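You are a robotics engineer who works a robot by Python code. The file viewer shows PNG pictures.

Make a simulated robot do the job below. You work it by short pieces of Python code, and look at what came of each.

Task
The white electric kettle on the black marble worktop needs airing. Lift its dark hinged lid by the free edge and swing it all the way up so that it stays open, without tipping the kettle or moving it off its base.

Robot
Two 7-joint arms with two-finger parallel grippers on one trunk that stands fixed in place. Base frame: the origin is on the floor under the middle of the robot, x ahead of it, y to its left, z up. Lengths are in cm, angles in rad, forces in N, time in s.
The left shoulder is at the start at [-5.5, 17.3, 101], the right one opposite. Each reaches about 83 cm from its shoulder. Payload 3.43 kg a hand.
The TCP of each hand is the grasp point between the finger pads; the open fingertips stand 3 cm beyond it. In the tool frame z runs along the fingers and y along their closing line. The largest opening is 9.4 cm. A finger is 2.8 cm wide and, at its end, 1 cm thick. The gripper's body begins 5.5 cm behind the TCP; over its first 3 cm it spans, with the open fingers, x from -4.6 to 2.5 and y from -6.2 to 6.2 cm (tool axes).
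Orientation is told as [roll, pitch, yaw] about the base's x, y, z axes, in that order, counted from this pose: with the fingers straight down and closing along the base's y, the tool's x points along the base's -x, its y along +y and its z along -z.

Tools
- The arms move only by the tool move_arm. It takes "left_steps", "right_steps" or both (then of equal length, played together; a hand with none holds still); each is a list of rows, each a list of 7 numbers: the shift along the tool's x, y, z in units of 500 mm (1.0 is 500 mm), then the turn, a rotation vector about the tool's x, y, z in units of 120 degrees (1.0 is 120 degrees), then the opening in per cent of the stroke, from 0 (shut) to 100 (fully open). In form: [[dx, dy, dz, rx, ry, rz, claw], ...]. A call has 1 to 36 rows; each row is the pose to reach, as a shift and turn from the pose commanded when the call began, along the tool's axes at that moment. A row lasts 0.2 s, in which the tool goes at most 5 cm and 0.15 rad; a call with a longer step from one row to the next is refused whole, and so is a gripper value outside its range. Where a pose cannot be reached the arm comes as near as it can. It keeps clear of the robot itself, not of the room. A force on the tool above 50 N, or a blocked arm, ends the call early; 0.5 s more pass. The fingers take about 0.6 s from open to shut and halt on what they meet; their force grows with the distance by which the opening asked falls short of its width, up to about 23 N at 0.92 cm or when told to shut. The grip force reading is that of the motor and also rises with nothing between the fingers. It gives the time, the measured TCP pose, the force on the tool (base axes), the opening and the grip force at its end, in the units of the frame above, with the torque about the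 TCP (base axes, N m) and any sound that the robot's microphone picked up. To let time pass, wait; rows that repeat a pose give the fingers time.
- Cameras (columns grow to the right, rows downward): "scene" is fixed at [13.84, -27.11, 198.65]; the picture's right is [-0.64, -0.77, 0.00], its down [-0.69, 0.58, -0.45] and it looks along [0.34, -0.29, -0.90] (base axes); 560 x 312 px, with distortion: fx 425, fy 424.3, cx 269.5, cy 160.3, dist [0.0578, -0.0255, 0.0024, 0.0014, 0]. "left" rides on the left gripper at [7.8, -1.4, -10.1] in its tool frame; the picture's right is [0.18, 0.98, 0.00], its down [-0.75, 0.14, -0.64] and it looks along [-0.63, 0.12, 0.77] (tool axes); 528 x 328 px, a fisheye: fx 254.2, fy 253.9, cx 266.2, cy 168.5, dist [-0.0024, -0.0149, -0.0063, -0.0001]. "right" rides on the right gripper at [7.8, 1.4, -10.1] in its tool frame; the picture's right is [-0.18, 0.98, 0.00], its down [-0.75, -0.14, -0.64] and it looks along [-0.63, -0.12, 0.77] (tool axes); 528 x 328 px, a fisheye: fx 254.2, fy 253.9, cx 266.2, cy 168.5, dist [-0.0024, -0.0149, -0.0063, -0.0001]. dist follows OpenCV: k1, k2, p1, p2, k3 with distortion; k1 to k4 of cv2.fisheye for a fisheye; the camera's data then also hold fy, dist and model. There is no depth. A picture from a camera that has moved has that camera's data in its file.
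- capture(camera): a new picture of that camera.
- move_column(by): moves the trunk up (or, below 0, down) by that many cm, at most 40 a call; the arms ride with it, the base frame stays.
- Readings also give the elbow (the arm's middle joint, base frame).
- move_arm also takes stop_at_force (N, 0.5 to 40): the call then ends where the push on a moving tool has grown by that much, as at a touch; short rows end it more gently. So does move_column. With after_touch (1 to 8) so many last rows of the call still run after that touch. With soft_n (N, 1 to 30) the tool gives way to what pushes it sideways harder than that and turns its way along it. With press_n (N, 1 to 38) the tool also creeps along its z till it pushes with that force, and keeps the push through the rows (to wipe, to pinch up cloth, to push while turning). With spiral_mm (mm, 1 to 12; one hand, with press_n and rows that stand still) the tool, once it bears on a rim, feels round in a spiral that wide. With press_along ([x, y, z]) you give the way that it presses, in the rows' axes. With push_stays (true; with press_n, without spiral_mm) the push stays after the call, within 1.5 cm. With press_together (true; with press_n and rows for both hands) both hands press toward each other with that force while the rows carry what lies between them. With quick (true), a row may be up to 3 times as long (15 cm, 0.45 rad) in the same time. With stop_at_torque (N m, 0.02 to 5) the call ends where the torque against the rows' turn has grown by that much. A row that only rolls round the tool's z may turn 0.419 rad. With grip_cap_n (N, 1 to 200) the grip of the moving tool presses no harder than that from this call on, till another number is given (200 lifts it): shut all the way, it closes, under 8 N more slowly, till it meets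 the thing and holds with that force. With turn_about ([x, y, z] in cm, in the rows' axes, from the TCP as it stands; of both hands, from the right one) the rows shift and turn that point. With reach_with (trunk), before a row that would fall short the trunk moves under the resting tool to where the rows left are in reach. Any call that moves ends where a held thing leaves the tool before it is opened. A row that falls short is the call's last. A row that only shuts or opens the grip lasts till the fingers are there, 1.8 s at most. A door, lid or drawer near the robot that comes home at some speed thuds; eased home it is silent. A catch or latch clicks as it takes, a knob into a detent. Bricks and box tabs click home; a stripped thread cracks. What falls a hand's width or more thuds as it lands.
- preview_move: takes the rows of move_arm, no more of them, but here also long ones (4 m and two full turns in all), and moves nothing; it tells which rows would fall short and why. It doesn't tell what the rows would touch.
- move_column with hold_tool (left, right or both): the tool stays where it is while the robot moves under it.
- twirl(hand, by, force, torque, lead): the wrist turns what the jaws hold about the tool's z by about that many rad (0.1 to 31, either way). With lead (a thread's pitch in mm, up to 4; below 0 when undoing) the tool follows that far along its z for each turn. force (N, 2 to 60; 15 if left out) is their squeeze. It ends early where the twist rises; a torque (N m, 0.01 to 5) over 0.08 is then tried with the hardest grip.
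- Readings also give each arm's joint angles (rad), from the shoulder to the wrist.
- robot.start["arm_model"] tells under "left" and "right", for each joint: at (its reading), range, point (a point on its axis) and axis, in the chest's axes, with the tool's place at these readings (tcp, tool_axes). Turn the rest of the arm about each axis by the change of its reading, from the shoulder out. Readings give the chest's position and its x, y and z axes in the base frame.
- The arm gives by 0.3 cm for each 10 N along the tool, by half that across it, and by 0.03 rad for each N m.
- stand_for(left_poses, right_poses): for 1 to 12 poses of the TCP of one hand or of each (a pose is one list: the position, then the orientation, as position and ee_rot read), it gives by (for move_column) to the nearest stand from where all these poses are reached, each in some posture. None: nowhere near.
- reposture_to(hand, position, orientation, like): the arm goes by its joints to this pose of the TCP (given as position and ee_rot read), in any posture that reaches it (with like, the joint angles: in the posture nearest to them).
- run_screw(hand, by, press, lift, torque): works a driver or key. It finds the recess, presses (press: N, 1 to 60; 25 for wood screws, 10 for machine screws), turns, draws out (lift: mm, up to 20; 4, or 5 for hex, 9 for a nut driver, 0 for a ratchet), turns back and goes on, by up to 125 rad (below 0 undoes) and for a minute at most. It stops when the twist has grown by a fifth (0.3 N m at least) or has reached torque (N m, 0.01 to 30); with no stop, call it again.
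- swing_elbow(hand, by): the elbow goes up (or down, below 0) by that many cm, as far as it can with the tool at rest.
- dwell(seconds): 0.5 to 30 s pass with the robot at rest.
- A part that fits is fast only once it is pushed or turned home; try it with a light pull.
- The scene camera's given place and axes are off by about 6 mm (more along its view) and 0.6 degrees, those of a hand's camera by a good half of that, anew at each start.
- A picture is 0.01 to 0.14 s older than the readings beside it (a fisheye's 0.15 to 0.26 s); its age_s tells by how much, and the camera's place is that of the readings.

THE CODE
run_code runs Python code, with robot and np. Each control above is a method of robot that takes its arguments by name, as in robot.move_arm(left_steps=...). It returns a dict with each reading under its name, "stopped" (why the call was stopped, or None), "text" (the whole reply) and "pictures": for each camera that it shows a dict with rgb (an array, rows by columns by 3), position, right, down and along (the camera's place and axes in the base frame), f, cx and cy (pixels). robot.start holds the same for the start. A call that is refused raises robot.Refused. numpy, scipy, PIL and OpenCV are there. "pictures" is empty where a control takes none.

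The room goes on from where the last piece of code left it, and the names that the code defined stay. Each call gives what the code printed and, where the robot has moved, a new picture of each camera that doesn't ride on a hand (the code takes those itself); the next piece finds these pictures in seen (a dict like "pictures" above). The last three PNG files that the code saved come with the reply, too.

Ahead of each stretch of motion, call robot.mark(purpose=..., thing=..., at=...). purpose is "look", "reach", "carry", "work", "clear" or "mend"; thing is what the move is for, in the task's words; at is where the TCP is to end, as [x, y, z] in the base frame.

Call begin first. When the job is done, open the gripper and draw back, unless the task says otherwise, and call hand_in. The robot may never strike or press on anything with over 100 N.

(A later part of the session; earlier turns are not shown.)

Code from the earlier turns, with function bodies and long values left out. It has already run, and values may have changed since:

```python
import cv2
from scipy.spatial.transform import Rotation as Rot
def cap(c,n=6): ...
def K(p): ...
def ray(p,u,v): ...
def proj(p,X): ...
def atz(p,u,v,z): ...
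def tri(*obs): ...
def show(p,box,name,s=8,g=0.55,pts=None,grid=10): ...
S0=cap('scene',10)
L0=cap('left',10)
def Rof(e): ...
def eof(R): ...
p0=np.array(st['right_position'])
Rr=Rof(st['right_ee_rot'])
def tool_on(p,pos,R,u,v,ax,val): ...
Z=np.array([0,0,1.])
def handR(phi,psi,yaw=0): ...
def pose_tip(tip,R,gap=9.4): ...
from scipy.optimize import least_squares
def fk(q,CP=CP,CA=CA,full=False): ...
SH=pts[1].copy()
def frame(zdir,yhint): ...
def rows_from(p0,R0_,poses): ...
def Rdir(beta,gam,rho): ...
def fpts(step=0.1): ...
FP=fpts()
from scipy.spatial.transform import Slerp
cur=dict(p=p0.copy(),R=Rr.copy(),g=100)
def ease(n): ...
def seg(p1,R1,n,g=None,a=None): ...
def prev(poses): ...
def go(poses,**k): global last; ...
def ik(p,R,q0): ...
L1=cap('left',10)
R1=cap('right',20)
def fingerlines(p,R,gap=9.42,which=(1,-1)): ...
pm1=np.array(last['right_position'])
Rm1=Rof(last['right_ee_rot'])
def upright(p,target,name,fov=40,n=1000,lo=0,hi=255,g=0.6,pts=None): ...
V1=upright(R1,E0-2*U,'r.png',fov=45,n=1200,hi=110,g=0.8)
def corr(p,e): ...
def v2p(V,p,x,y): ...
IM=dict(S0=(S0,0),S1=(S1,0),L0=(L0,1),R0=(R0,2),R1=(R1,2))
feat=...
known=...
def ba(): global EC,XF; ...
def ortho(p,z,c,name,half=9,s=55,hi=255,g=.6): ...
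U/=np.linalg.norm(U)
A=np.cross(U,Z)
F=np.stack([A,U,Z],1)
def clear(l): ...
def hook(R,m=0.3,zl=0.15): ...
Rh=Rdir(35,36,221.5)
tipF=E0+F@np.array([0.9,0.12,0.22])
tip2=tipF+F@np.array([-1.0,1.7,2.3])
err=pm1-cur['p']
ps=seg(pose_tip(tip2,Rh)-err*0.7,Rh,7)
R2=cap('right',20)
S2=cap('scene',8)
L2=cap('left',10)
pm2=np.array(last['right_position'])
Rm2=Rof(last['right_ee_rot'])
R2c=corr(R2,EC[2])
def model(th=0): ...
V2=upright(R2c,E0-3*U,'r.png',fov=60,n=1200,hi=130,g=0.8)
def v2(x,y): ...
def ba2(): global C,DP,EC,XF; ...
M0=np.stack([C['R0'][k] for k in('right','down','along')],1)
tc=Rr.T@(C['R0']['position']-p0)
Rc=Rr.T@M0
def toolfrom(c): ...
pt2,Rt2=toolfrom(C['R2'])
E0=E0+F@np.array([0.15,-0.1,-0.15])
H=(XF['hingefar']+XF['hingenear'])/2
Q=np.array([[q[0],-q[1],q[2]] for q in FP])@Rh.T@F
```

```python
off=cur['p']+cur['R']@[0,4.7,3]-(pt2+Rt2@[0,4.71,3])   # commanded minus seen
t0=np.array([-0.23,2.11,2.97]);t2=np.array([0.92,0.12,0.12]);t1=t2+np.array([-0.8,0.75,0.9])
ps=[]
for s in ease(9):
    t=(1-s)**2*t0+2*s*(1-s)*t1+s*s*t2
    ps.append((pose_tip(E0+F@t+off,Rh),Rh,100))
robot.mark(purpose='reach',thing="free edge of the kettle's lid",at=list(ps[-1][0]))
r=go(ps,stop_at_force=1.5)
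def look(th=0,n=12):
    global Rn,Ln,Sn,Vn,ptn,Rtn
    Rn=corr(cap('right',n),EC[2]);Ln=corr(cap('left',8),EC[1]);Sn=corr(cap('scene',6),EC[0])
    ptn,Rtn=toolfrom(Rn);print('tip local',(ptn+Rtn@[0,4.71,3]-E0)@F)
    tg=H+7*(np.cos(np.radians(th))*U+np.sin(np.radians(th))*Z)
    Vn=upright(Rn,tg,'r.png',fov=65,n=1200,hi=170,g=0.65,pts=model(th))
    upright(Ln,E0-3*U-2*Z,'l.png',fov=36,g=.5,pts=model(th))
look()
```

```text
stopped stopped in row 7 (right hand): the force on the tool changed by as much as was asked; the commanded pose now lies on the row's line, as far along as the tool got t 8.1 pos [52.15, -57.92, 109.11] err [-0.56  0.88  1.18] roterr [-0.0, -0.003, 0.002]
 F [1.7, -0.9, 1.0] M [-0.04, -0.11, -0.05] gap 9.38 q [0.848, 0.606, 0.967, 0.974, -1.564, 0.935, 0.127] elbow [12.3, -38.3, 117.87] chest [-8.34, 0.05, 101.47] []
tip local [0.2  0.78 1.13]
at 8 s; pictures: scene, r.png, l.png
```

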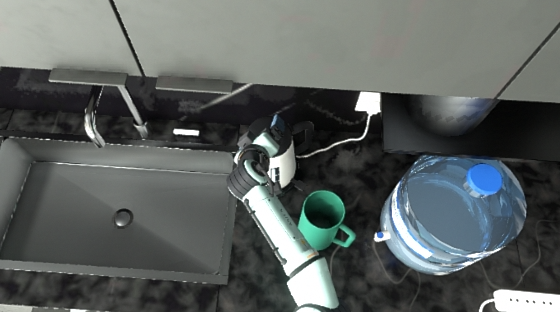

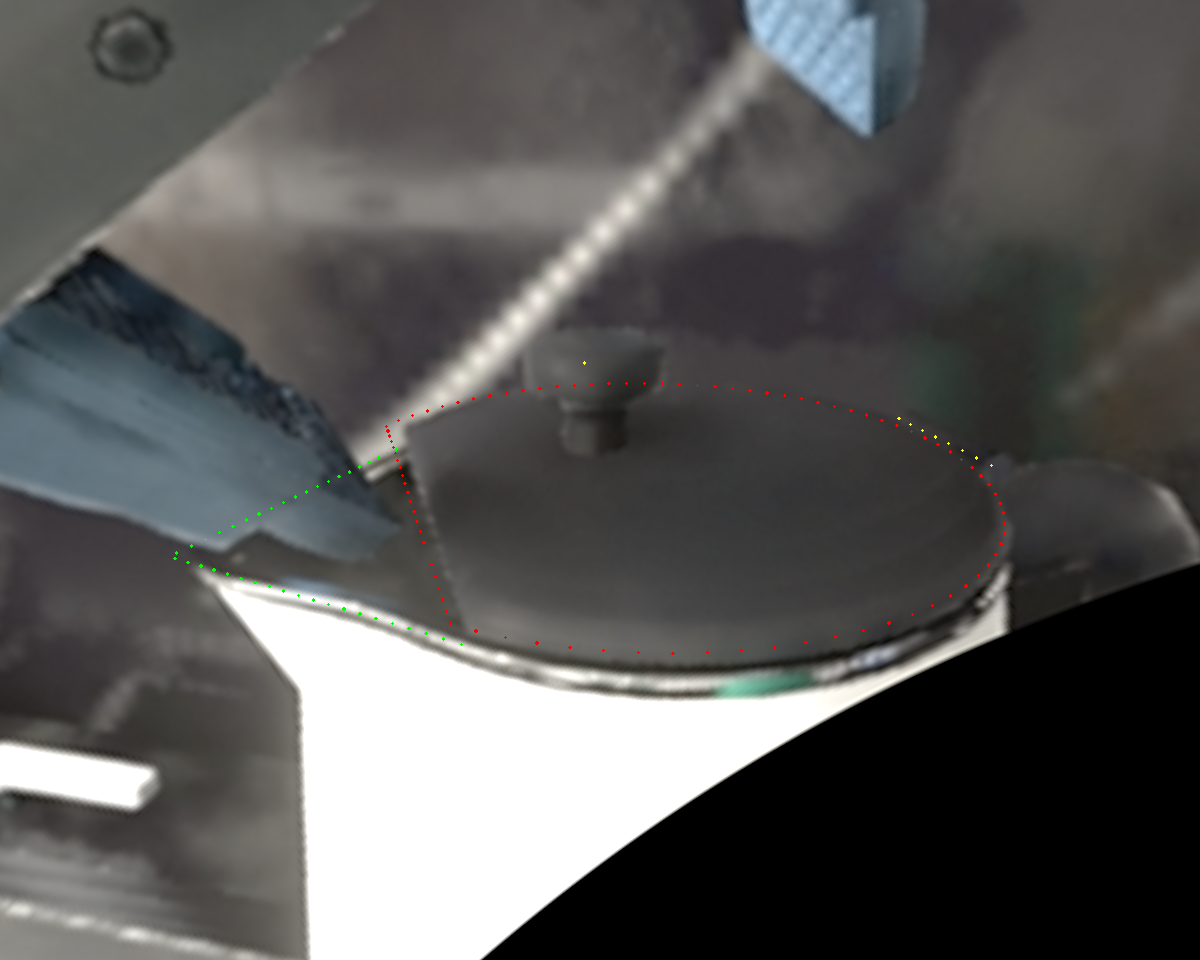

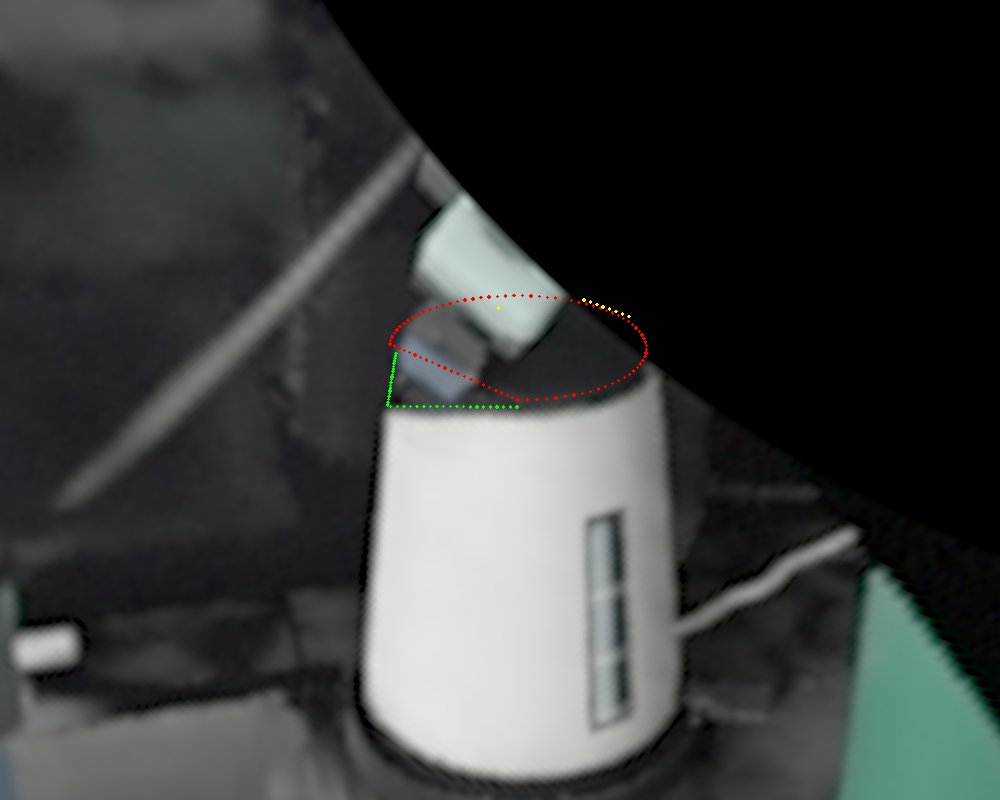

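```python
print(last['text'])
def shift(a,b,box):
    x0,y0,x1,y1=box
    g=lambda p:(p['rgb'][y0:y1,x0:x1].mean(2)/255).astype(np.float32)
    W=np.eye(2,3,dtype=np.float32)
    try:
        c,W=cv2.findTransformECC(g(a),g(b),W,cv2.MOTION_TRANSLATION,(3,200,1e-6),None,1)
    except Exception as e: return None
    return W[:,2],round(c,3)
def moved():
    print('L window',shift(L0,Ln,(14,92,52,130)),'L spout',shift(L0,Ln,(27,150,45,170)),'L bottom',shift(L0,Ln,(35,85,72,142)),'L drain',shift(L0,Ln,(186,148,208,170)),'S window',shift(S0,Sn,(268,164,284,192)),'S mug',shift(S0,Sn,(305,200,360,255)))
moved()
R3=Rn;pt3,Rt3=ptn,Rtn
V3=upright(R3,E0,'r.png',fov=40,n=1200,hi=170,g=0.65)
upright(R3,E0,'r2.png',fov=40,n=1200,hi=255,g=0.65,pts=model()+[('cyan',fingerlines(ptn,Rtn))])
_=upright(Ln,E0,'l.png',fov=16,g=.5,pts=model()+[('cyan',fingerlines(ptn,Rtn))])
```

```text
time: 8.1
left_position: [29.49, -3.82, 122.25]
left_ee_rot: [0.0, 0.001, 0.0]
left_contact_force: [-0.1, -0.5, 1.2]
left_moment: [0.01, 0.02, 0.0]
left_finger_gap: 9.39
left_gripper_force: 0.1
left_joint angles: [-1.049, 0.461, -0.286, 0.944, -0.23, 1.892, 0.7]
left_elbow: [8.21, 13.06, 130.49]
right_position: [52.15, -57.92, 109.11]
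right_ee_rot: [-0.802, -0.569, 0.222]
right_contact_force: [1.7, -0.9, 1.0]
right_moment: [-0.04, -0.11, -0.05]
right_finger_gap: 9.38
right_gripper_force: 0.0
right_joint angles: [0.848, 0.606, 0.967, 0.974, -1.564, 0.935, 0.127]
right_elbow: [12.3, -38.3, 117.87]
right joints allow a turn about the tool's z of: [2.793, -3.142]
trunk travel left (down, up): [-28.6, 4.9]
chest position: [-8.34, 0.05, 101.47]
chest axes: [[0.9905, 0.0, -0.1376], [0.0, 1.0, -0.0001], [0.1376, 0.0001, 0.9905]]
stopped in row 7 (right hand): the force on the tool changed by as much as was asked; the commanded pose now lies on the row's line, as far along as the tool got
L window (array([0.03, 0.01], dtype=float32), 0.999) L spout (array([ 0.03, -0.03], dtype=float32), 1.0) L bottom (array([0.03, 0.01], dtype=float32), 1.0) L drain (array([ 0.02, -0.02], dtype=float32), 0.981) S window (array([0.12, 0.07], dtype=float32), 0.641) S mug (array([ 0.08, -0.21], dtype=float32), 0.918)
at 8 s; pictures: r.png, r2.png, l.png
```

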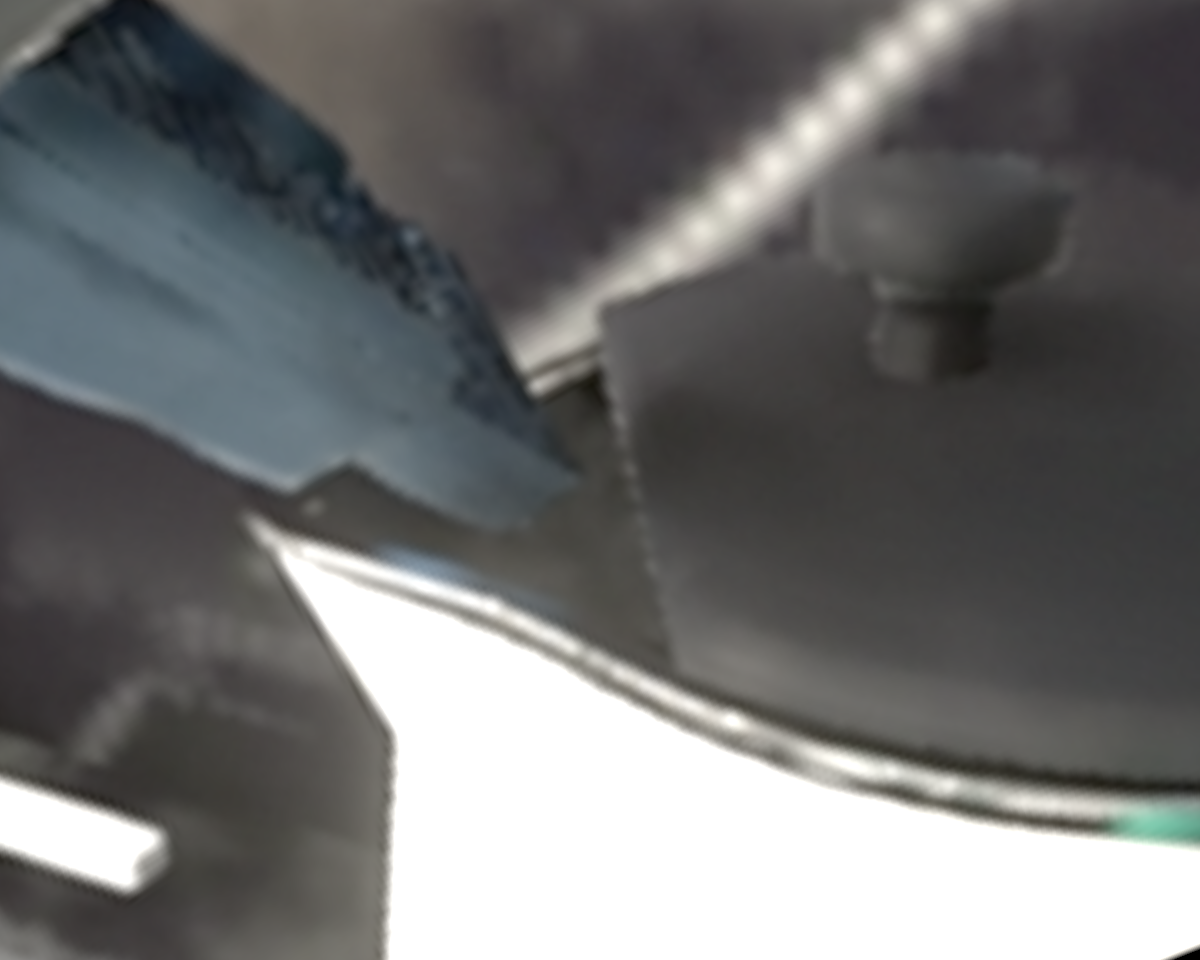

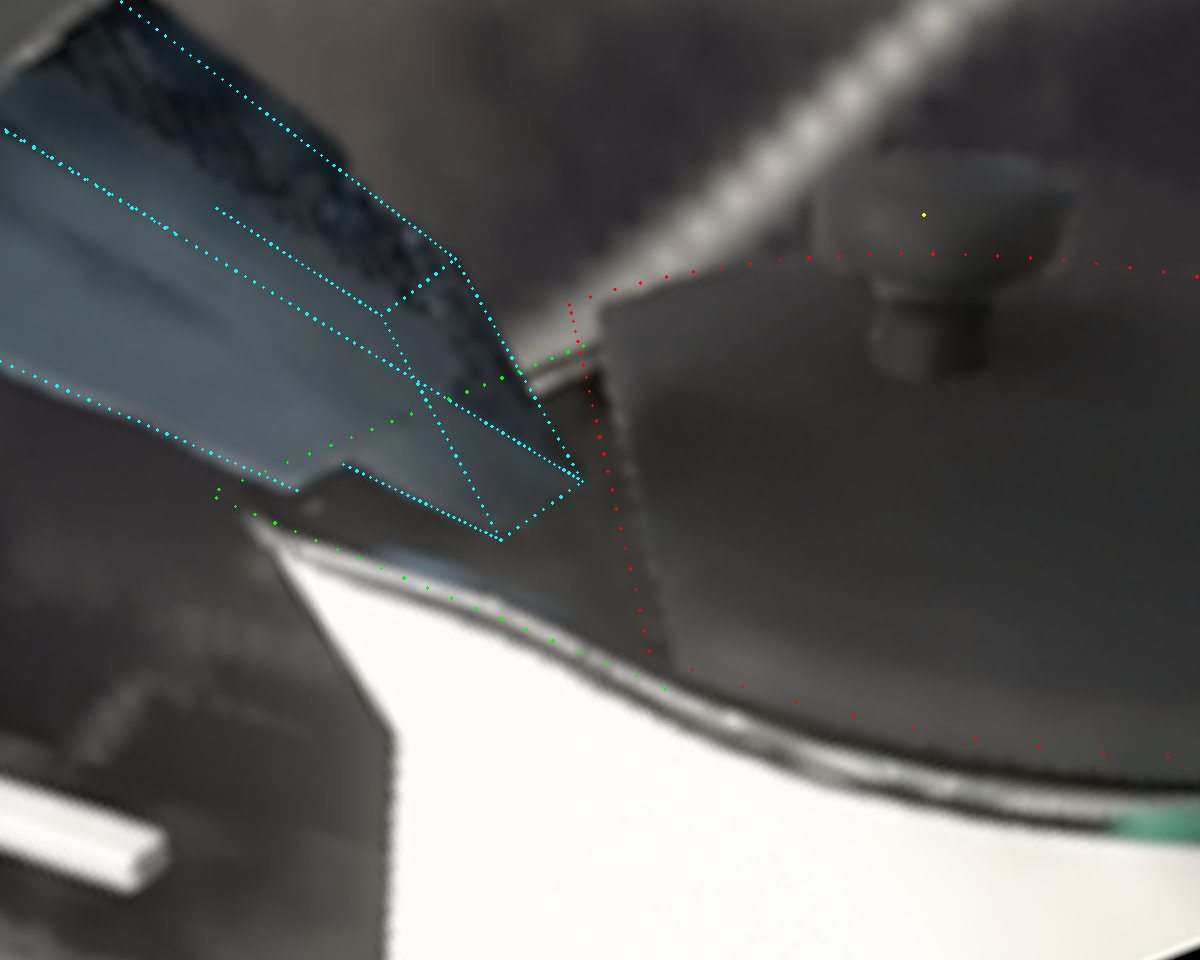

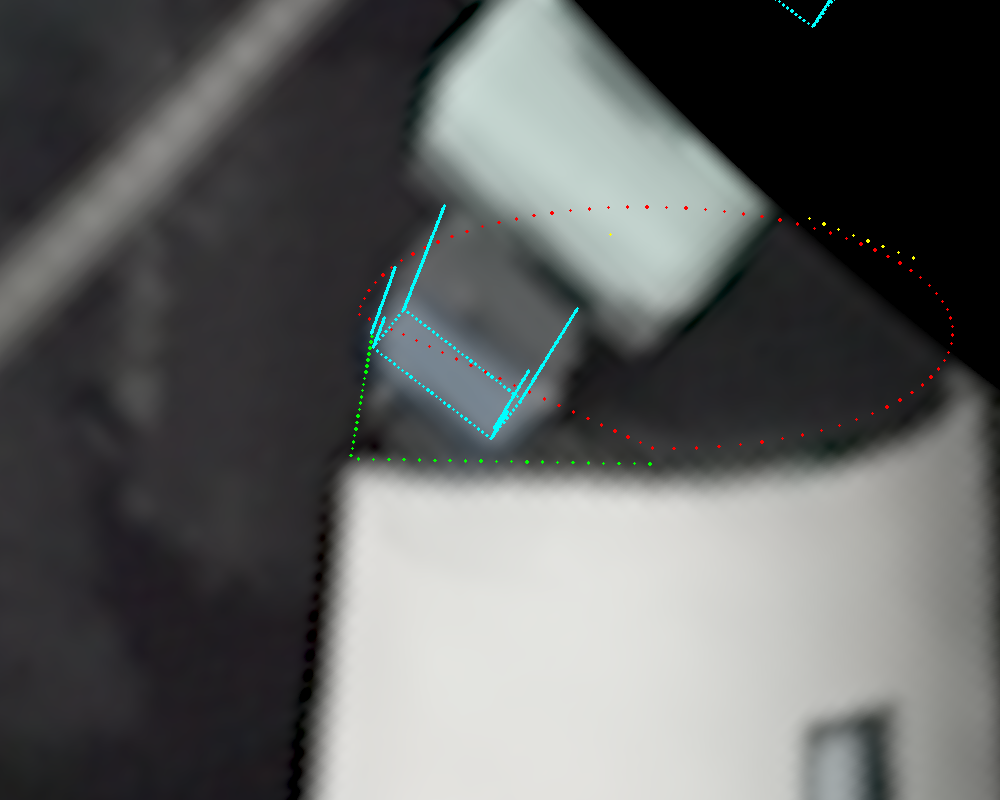

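```python
def locate(c,V,obs):
    # refine camera c from model points seen at V pixels
    uv=np.array([v2p(V,c,x,y) for X,x,y,s in obs]);X=np.array([o[0] for o in obs]);sg=np.array([o[3] for o in obs])[:,None]
    s2=np.array([.15]*3+[.002]*3)
    s=least_squares(lambda e:np.r_[e,((proj(corr(c,e*s2),X)-uv)/sg).ravel()],np.zeros(6))
    c2=corr(c,s.x*s2);p,R=toolfrom(c2);print('fit',s.fun,'\n tip',(p+R@[0,4.71,3]-E0)@F,'low pad',(p+R@[1.4,4.71,3]-E0)@F,'low back',(p+R@[1.4,5.66,3]-E0)@F)
    return c2,p,R
nearc=atz(C['R2'],*v2(507,630),103.75);print((nearc-E0)@F)
c3,pt3,Rt3=locate(R3,V3,[(XF['spout'],240,508,1),(XF['knob'],943,222,.6),(XF['corner'],599,311,.6),(nearc,680,670,1)])
print('meas tip',(cur['p']+cur['R']@[0,4.7,3]-E0)@F, 'off',off@F)
for z in (103.5,103.85): print([((atz(c3,*v2p(V3,R3,x,y),z)-E0)@F)[:2] for x,y in [(599,311),(618,415),(633,490),(650,570),(678,665)]])
# finger side outline in tool frame
for x,y in [(580,478),(525,522),(500,530),(460,517),(355,458),(295,490)]:
    print(tool_on(c3,pt3,Rt3,*v2p(V3,R3,x,y),0,1.4))
for r_ in ([0.803, 0.485, 0.991, 1.138, -1.625, 1.068, 0.29],[0.834, 0.583, 0.988, 0.974, -1.557, 0.977, 0.117],last['right_joint angles']):
    p,R=fk(r_);print('fk tip',(p+R@[0,4.7,3]-E0)@F)
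```

```text
[-4.18 -0.    0.45]
fit [ 0.86  1.14  0.02 -0.42  0.24  0.37 -0.97  0.1  -0.34 -1.15  1.16  1.61  0.11  0.02] 
 tip [0.25 0.98 1.22] low pad [-0.8   0.44  0.47] low back [-0.78  1.2  -0.11]
meas tip [0.05 0.74 1.21] off [-0.11 -0.1  -0.1 ]
[array([ 4.94, -0.21]), array([ 1.46, -0.11]), array([-0.44, -0.06]), array([-2.09, -0.03]), array([-3.69, -0.06])]
[array([ 3.88, -0.12]), array([ 0.59, -0.02]), array([-1.21,  0.02]), array([-2.77,  0.05]), array([-4.28,  0.02])]
[1.4  4.69 2.91]
[1.4  5.37 2.98]
[1.4  5.57 2.82]
[1.4  5.63 2.15]
[1.4  5.56 0.33]
[1.4  6.06 0.18]
fk tip [-2.15  6.48  5.1 ]
fk tip [-0.24  2.08  2.81]
fk tip [0.19 0.96 1.12]
at 8 s; pictures: none, as the robot has not moved
```

```python
def Rpad(phi,psi):
    f,s=np.radians([phi,psi])
    y=np.array([0,np.sin(f),-np.cos(f)]);z=np.array([np.cos(s),-np.sin(s)*np.cos(f),-np.sin(s)*np.sin(f)])
    return F@np.stack([np.cross(y,z),y,z],1)
CORN=np.array([1.4,4.7,3.0])
def pose_c(c,R): return E0+F@np.array(c)-R@CORN
cur.update(p=pt3.copy(),R=Rh.copy())
Rs=Rpad(70,42)
print('wrist',np.linalg.norm(pose_c([0,-.2,-.7],Rs)-20.5*Rs[:,2]-SH))
c0=(cur['p']+cur['R']@CORN-E0)@F;c1=np.array([-0.4,0.25,0.5]);print(c0)
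sl=Slerp([0,1],Rot.from_matrix([cur['R'],Rs]));ps=[]
for s in ease(7):
    s=min(s,1);R=sl(s).as_matrix();c=c0+(c1-c0)*s+np.array([0,0.05,0.3])*np.sin(np.pi*s**0.6)
    ps.append((pose_c(c,R),R,100))
prev(ps)
robot.mark(purpose='reach',thing="free edge of the kettle's lid",at=list(ps[-1][0]))
r=go(ps)
look();moved()
R4=Rn;V4=upright(R4,E0,'r.png',fov=40,n=1200,hi=170,g=0.65)
_=upright(R4,E0,'r2.png',fov=40,n=1200,hi=255,g=0.65,pts=model()+[('cyan',fingerlines(ptn,Rtn))])
p,R=fk(last['right_joint angles']);print('fk corner',(p+R@CORN-E0)@F)
```

```text
wrist 59.03895827570139
[-0.82  0.41  0.46]
every row is in reach
stopped None t 9.9 pos [51.84, -59.42, 108.21] err [-0.26  0.05 -0.06] roterr [-0.0, 0.004, -0.001]
 F [0.4, -0.2, -0.1] M [0.01, 0.0, -0.01] gap 9.41 q [1.011, 0.66, 1.147, 0.904, -1.274, 0.824, -0.026] elbow [10.47, -40.77, 116.53] chest [-8.34, 0.05, 101.47] []
tip local [0.34 0.68 1.42]
L window (array([ 0.04, -0.02], dtype=float32), 0.999) L spout (array([0.03, 0.02], dtype=float32), 1.0) L bottom (array([0.02, 0.01], dtype=float32), 1.0) L drain (array([ 0.01, -0.  ], dtype=float32), 0.983) S window None S mug (array([ 1.51, -1.1 ], dtype=float32), 0.585)
fk corner [-0.5   0.33  0.51]
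at 10 s; pictures: scene, l.png, r.png, r2.png
```

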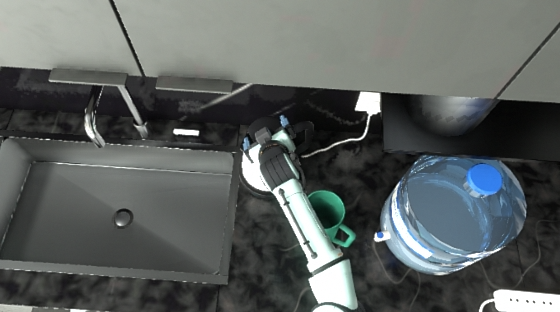

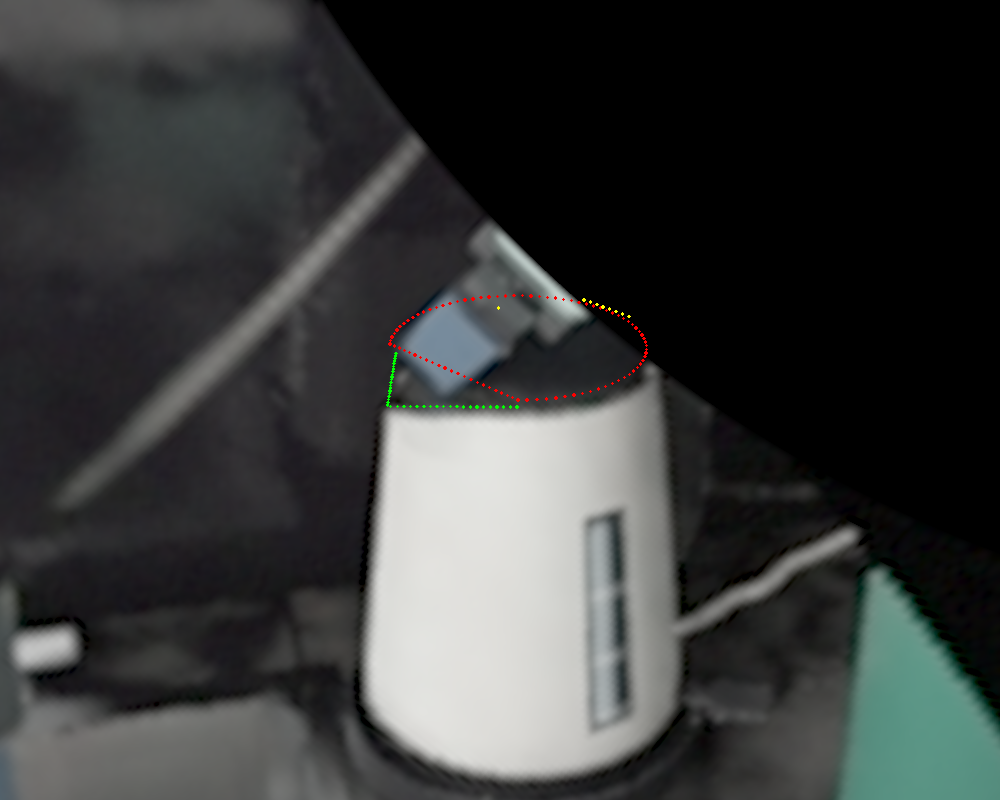

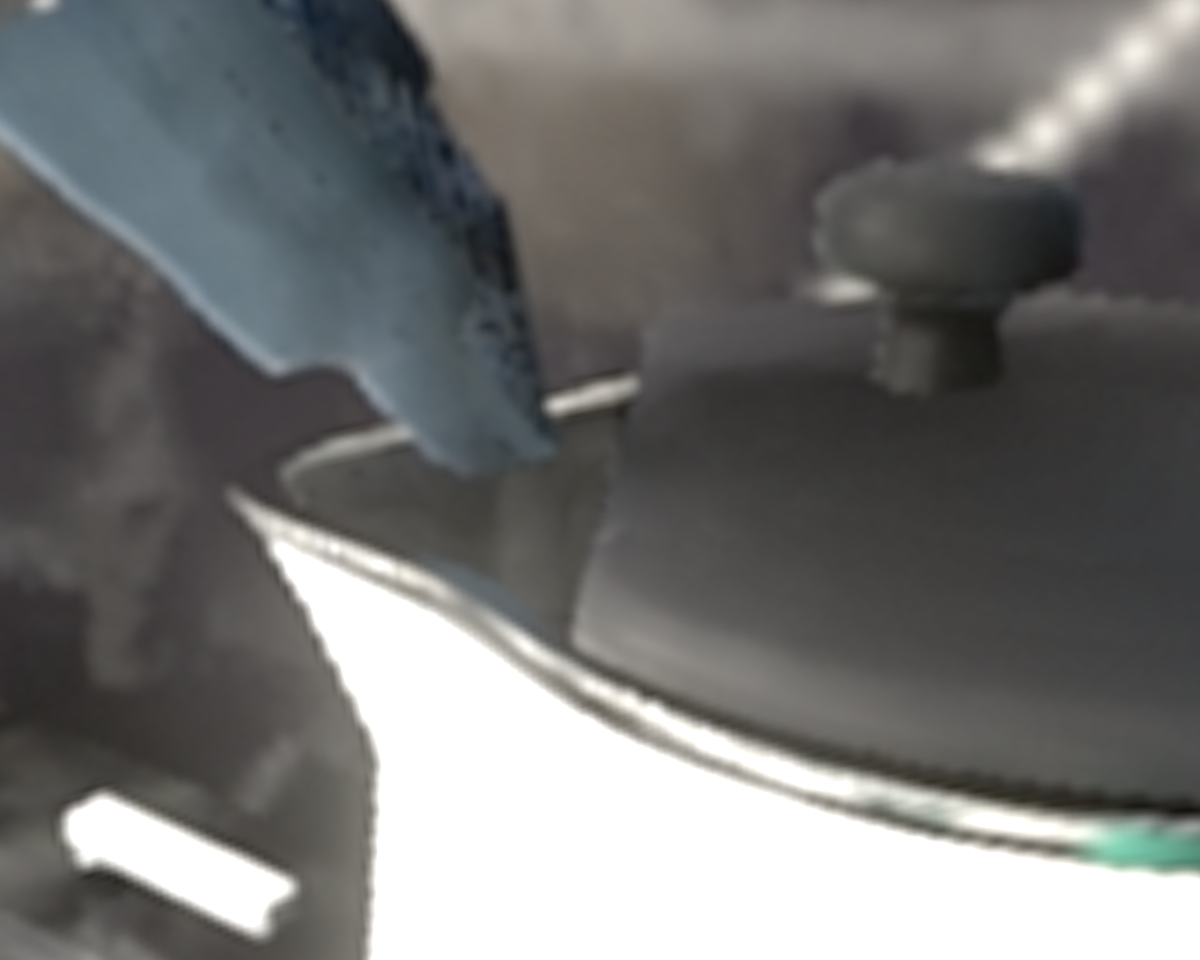

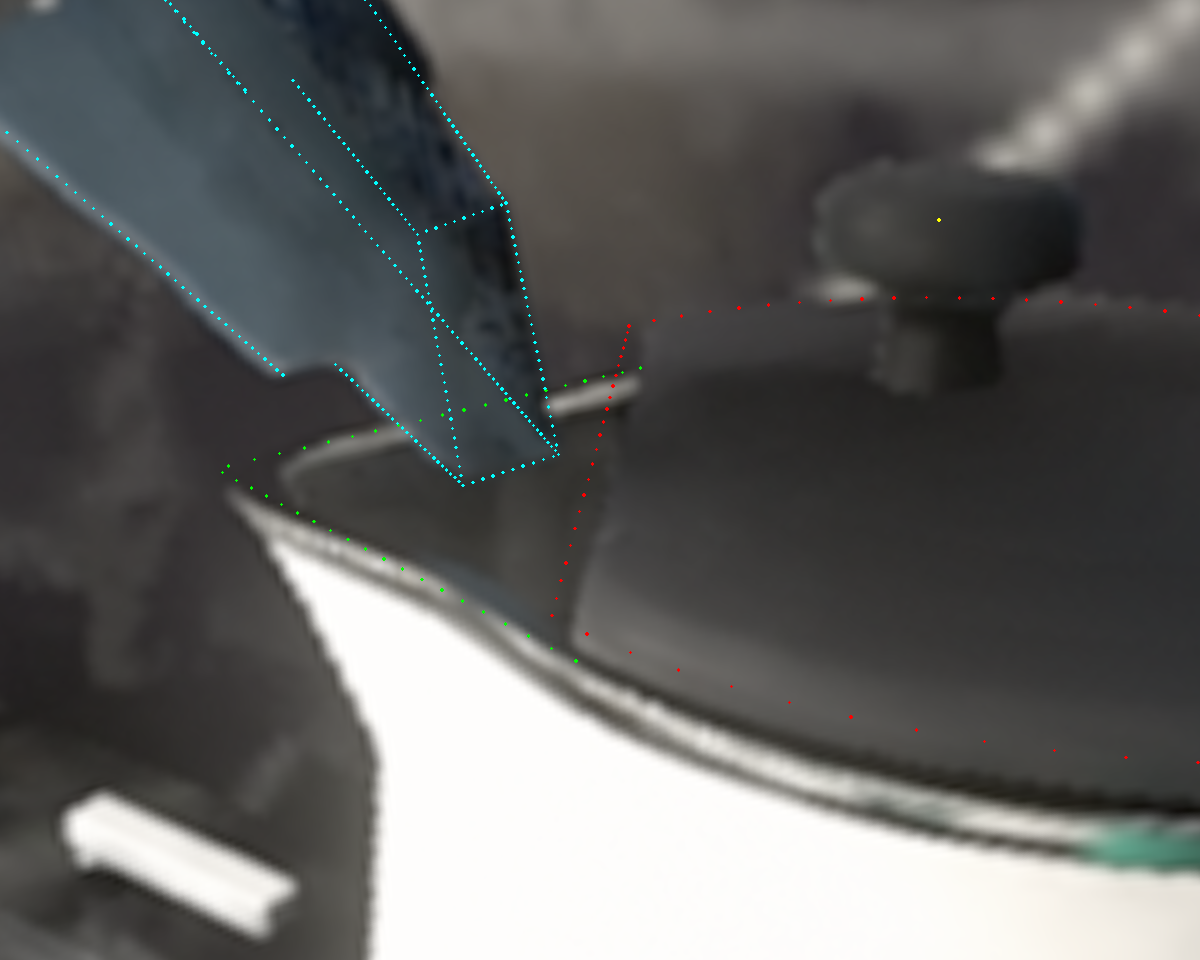

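```python
def raw(c):  # undo mount correction
    M=np.stack([c['right'],c['down'],c['along']],1)@Rot.from_rotvec(-EC[2][3:]).as_matrix();q=dict(c)
    q['right'],q['down'],q['along']=M.T;q['position']=c['position']-M@EC[2][:3];return q
CAM={'R1':corr(R1,EC[2]),'R2':corr(R2,EC[2]),'R3':R3,'R4':R4}
ob=dict(
 knob=dict(R1=v2p(V1,R1,703,325),R2=v2(613,343),R3=v2p(V3,R3,941,225),R4=v2p(V4,R4,950,231)),
 corner=dict(R1=v2p(V1,R1,430,400),R2=v2(402,390),R3=v2p(V3,R3,599,311),R4=v2p(V4,R4,646,326)),
 stem=dict(R1=v2p(V1,R1,700,412),R2=v2(611,418),R3=v2p(V3,R3,930,358),R4=v2p(V4,R4,938,377)),
 spout=dict(R1=v2p(V1,R1,281,580),R2=v2(211,548),R3=v2p(V3,R3,240,506),R4=v2p(V4,R4,226,484)))
Sc=corr(S0,EC[0]);Lc=corr(L0,EC[1])
ext=dict(knob=[(Sc,263.7,133.2)],corner=[(Sc,248.2,131)],spout=[(Sc,239.5,148.3),(Lc,28.5,169.8)],stem=[])
s2=np.array([.1]*3+[.002]*3);s3=np.array([.1]*3+[.004]*3);nm=list(ob)
def cams(x): return {k:corr(corr(c,x[24:30]*s3),x[6*i:6*i+6]*s2) for i,(k,c) in enumerate(CAM.items())}
def f(x):
    Cc=cams(x);X=x[30:].reshape(-1,3);r=[x[:30]]
    for n,P_ in zip(nm,X):
        for k,uv in ob[n].items(): r.append((proj(Cc[k],P_)[0]-uv)/(1 if n=='spout' else .6))
        for c,u,v in ext[n]: r.append((proj(c,P_)[0]-[u,v])/1.3)
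    return np.concatenate(r)
s=least_squares(f,np.r_[np.zeros(30),XF['knob'],XF['corner'],XF['knob']-1.3*Z,XF['spout']])
print(s.fun);Cc=cams(s.x)
for n,X in zip(nm,s.x[30:].reshape(-1,3)):print(n,(X-E0)@F)
for k,V,xy in (('R3',V3,(580,478)),('R4',V4,(556,453))):
    o,d=ray(Cc[k],*v2p(V,CAM[k],*xy));print(k,'corner',(o+d*np.linalg.norm(CORN-tc)-E0)@F)
for z in (103.7,103.85): print([((atz(Cc['R4'],*v2p(V4,R4,x,y),z)-E0)@F)[:2] for x,y in [(646,326),(630,410),(610,495),(588,565),(572,635)]])
show(Sn,(225,100,315,180),'s.png',s=12,g=0.6,pts=model()+[('cyan',fingerlines(ptn,Rtn))])
_=upright(Ln,E0,'l.png',fov=16,g=.5,pts=model()+[('cyan',fingerlines(ptn,Rtn))])
```

```text
[-0.57 -1.09 -0.63  0.45 -0.35 -0.13  0.72  0.26 -0.03  0.02  0.29 -0.08  0.47  0.79 -0.24 -0.3   0.16  0.32 -0.26  0.11  0.6   0.04 -0.08 -0.03  0.36  0.07
 -0.3   0.41  0.05  0.14  0.3  -0.73  0.17  0.63 -0.39 -0.15  0.05  0.07  0.18 -0.47 -1.17  0.6  -0.01 -0.97  0.31  0.89  0.51 -0.75 -0.64 -1.38 -0.12  0.07
 -0.13  0.34  0.34 -0.66 -0.04  0.31  0.93 -0.81  0.51 -0.03 -0.08  0.54 -1.04  0.54  0.53 -0.14 -0.18 -0.92]
knob [ 0.25 -3.14  2.39]
corner [ 3.98 -0.18  0.44]
stem [ 0.25 -3.13  1.03]
spout [ 0.04  3.6  -0.11]
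R3 corner [-0.87  0.39  0.43]
R4 corner [-0.58  0.36  0.46]
[array([ 4.29, -0.18]), array([ 0.98, -0.21]), array([-1.46, -0.2 ]), array([-3.01, -0.15]), array([-4.27, -0.16])]
[array([ 3.72, -0.22]), array([ 0.5 , -0.24]), array([-1.86, -0.23]), array([-3.37, -0.19]), array([-4.59, -0.19])]
at 10 s; pictures: s.png, l.png
```

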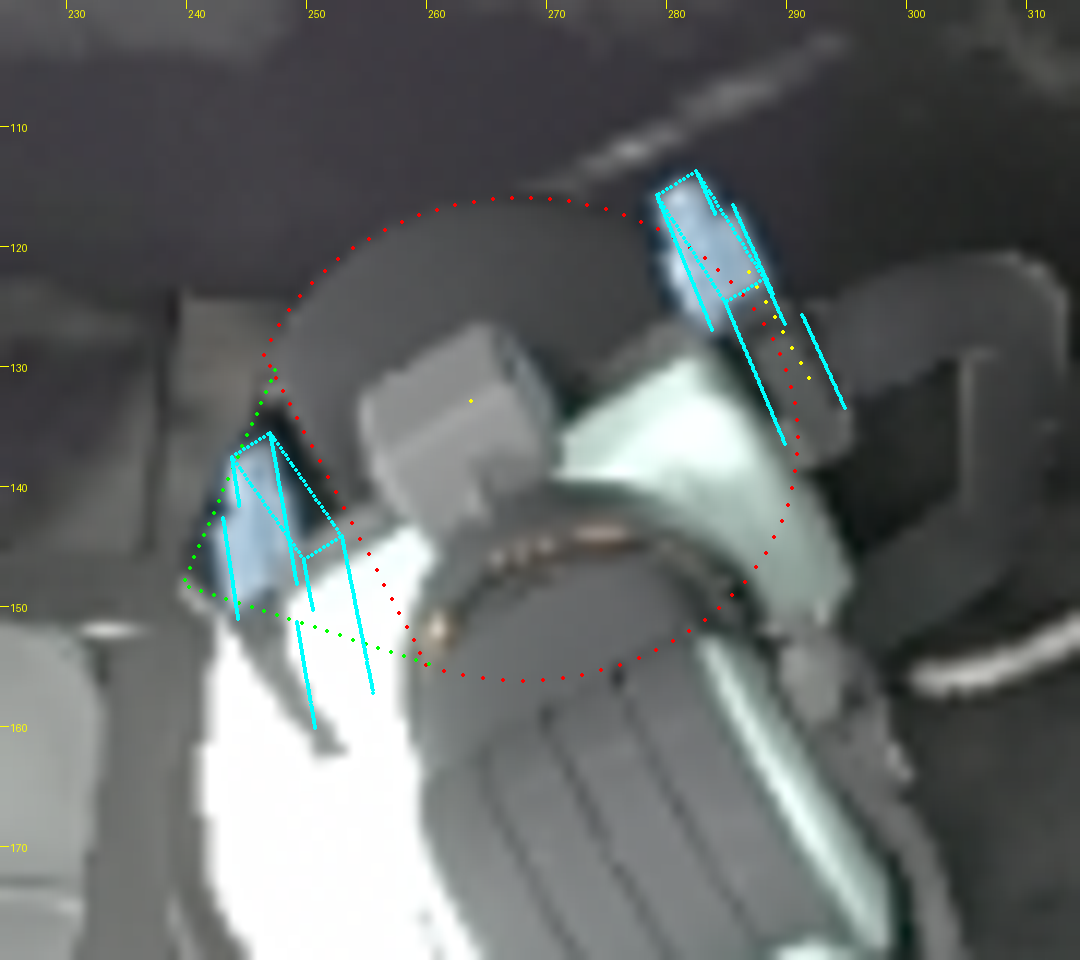

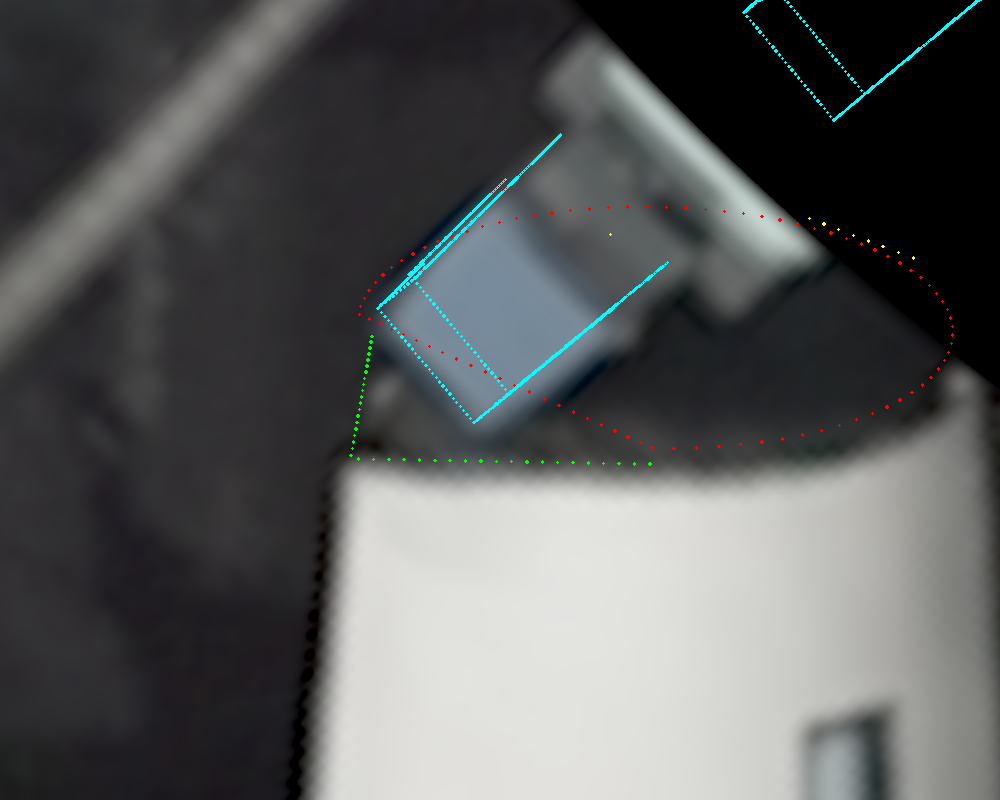

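```python
E0=E0+F@np.array([0.1,-0.2,0]);H=H+F@np.array([0.1,-0.1,0]);XF['knob']=s.x[30:33].copy();XF['corner']=s.x[33:36].copy();XF['spout']=s.x[39:42].copy()
c0=np.array([-0.68,0.56,0.46]);cur.update(p=pose_c(c0,Rs),R=Rs)
p,R=fk(last['right_joint angles']);fko=c0-(p+R@CORN-E0)@F
def fkc():
    p,R=fk(last['right_joint angles'],np.array(last['chest position']),np.array(last['chest axes']).T);return (p+R@CORN-E0)@F+fko
way=[(-0.56,0.42,0.44),(-0.42,0.25,0.36),(-0.3,0.14,0.18),(-0.2,0.06,-0.04),(-0.1,-0.02,-0.26),(-0.03,-0.1,-0.48),(0.04,-0.18,-0.7),(0.1,-0.26,-0.9)]
ps=[(pose_c(c,Rs),Rs,100) for c in way]
robot.mark(purpose='reach',thing="free edge of the kettle's lid",at=list(ps[-1][0]))
r=go(ps,stop_at_force=1.8)
look();moved();print('fk corner',fkc())
R5=Rn;V5=upright(R5,E0,'r.png',fov=40,n=1200,hi=170,g=0.65)
_=upright(R5,E0,'r2.png',fov=40,n=1200,hi=255,g=0.65,pts=model()+[('cyan',fingerlines(ptn,Rtn))])
```

```text
stopped stopped in row 5 (right hand): the force on the tool changed by as much as was asked; the commanded pose now lies on the row's line, as far along as the tool got t 11.4 pos [52.39, -59.98, 107.95] err [-0.1   0.33  1.08] roterr [-0.0, 0.004, -0.001]
 F [0.8, 0.5, -0.8] M [-0.05, 0.02, 0.0] gap 9.41 q [0.984, 0.684, 1.14, 0.853, -1.272, 0.831, -0.059] elbow [11.3, -40.85, 115.97] chest [-8.34, 0.04, 101.47] []
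tip local [0.72 0.56 1.1 ]
L window (array([-0.  , -0.02], dtype=float32), 0.999) L spout (array([-0.01,  0.01], dtype=float32), 1.0) L bottom (array([0.01, 0.02], dtype=float32), 1.0) L drain (array([-0.01,  0.  ], dtype=float32), 0.988) S window None S mug (array([ 1.62, -1.08], dtype=float32), 0.578)
fk corner [-0.15  0.16  0.25]
at 12 s; pictures: scene, l.png, r.png, r2.png
```

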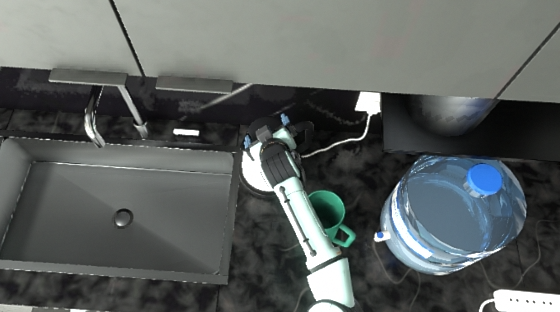

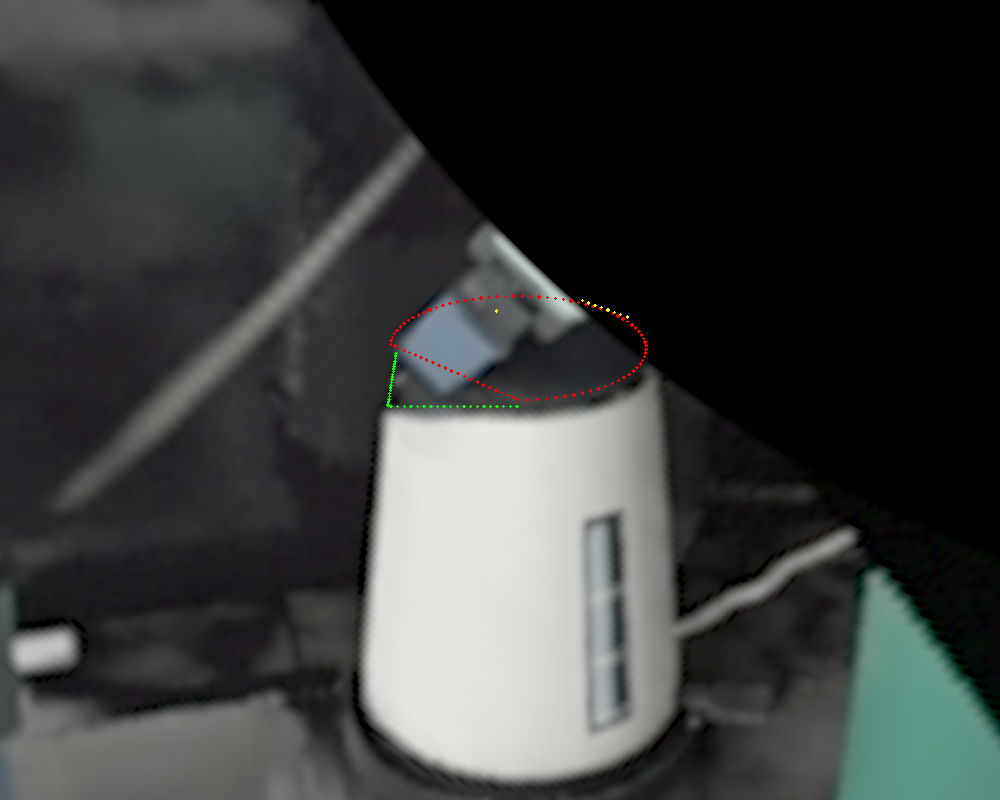

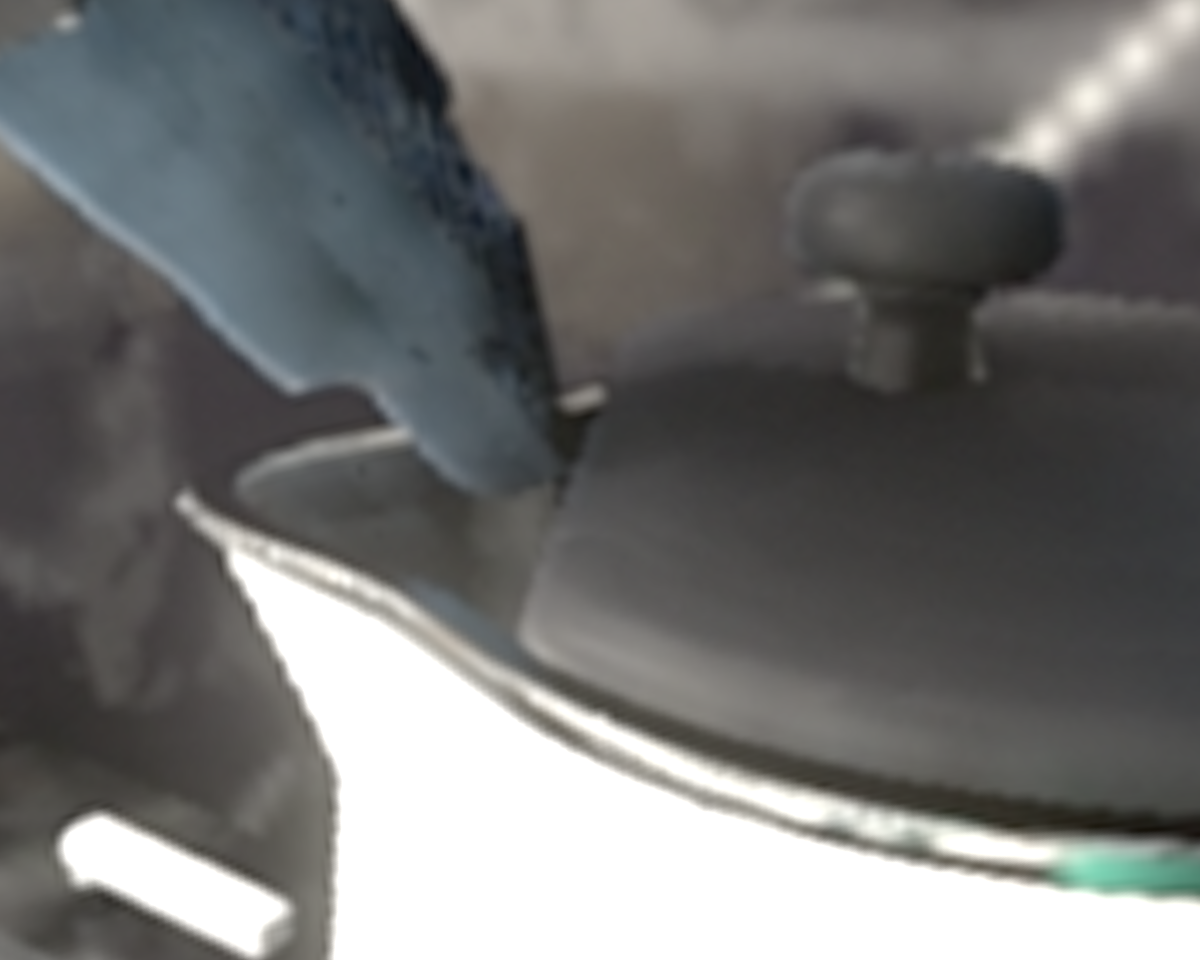

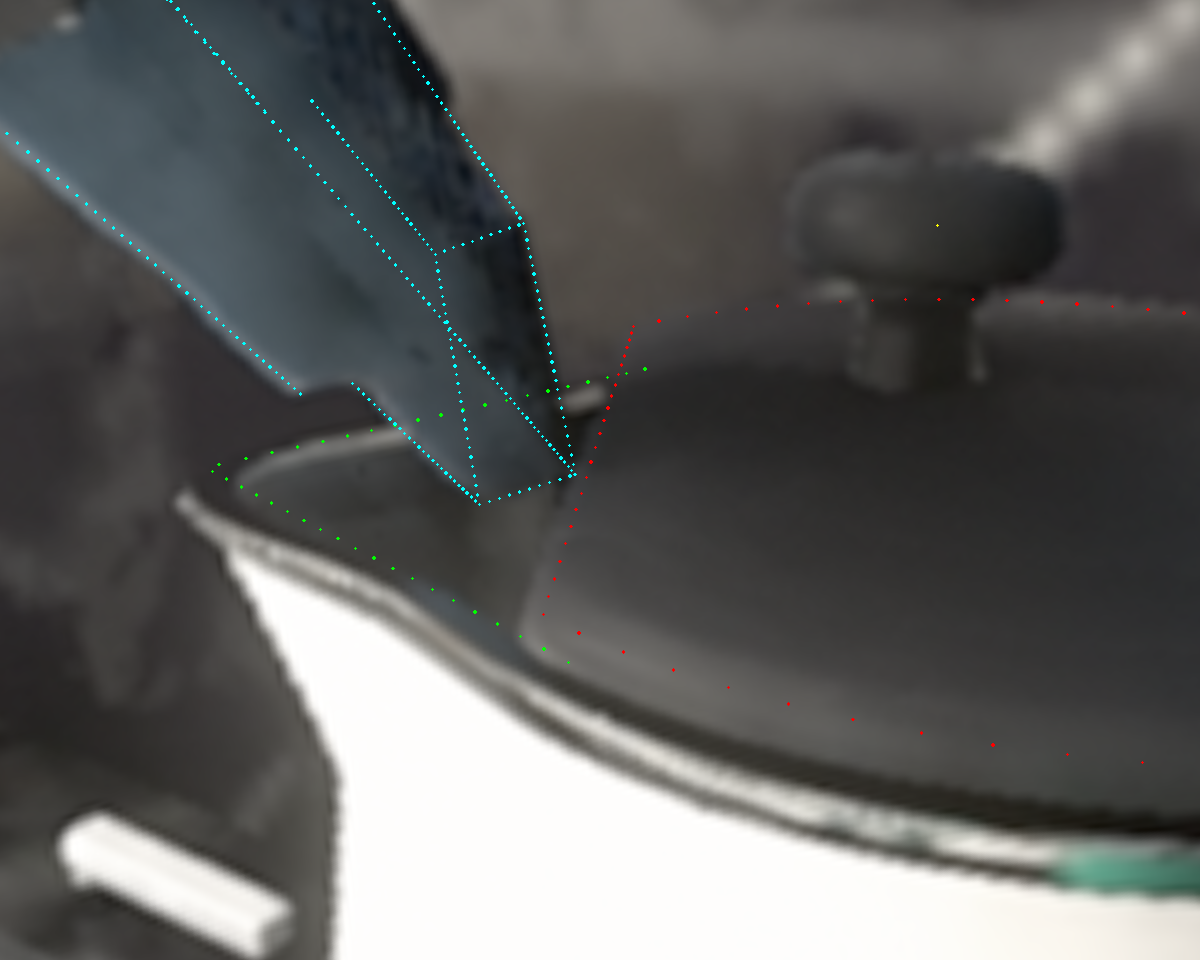

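```python
c0=np.array([-0.2,0.03,0.25]);cur.update(p=pose_c(c0,Rs),R=Rs)
way=[(0,0.07,-0.15),(0.02,0.07,-0.35),(0.06,0.03,-0.55),(0.12,-0.04,-0.75),(0.18,-0.11,-0.95),(0.22,-0.16,-1.1)]
ps=[(pose_c(c0+c,Rs),Rs,100) for c in way]
robot.mark(purpose='reach',thing="free edge of the kettle's lid",at=list(ps[-1][0]))
r=go(ps,stop_at_force=4)
look();moved();print('fk corner',fkc())
R6=Rn;V6=upright(R6,E0,'r.png',fov=40,n=1200,hi=170,g=0.65)
_=upright(R6,E0,'r2.png',fov=40,n=1200,hi=255,g=0.65,pts=model()+[('cyan',fingerlines(ptn,Rtn))])
```

```text
stopped stopped in row 6 (right hand): the force on the tool changed by as much as was asked; the commanded pose now lies on the row's line, as far along as the tool got t 13.6 pos [52.28, -60.18, 107.05] err [-0.17 -0.02  0.13] roterr [0.002, 0.0, -0.004]
 F [-0.1, -1.2, 1.4] M [-0.02, -0.03, -0.02] gap 9.39 q [0.995, 0.693, 1.131, 0.869, -1.274, 0.806, -0.047] elbow [11.18, -41.06, 115.82] chest [-8.34, 0.04, 101.47] []
tip local [1.01 0.21 0.15]
L window (array([0.01, 0.05], dtype=float32), 0.999) L spout (array([0.04, 0.01], dtype=float32), 1.0) L bottom (array([0.02, 0.04], dtype=float32), 1.0) L drain (array([ 0.06, -0.03], dtype=float32), 0.992) S window None S mug (array([ 2. , -1.2], dtype=float32), 0.564)
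fk corner [-0.03 -0.1  -0.75]
at 14 s; pictures: scene, l.png, r.png, r2.png
```

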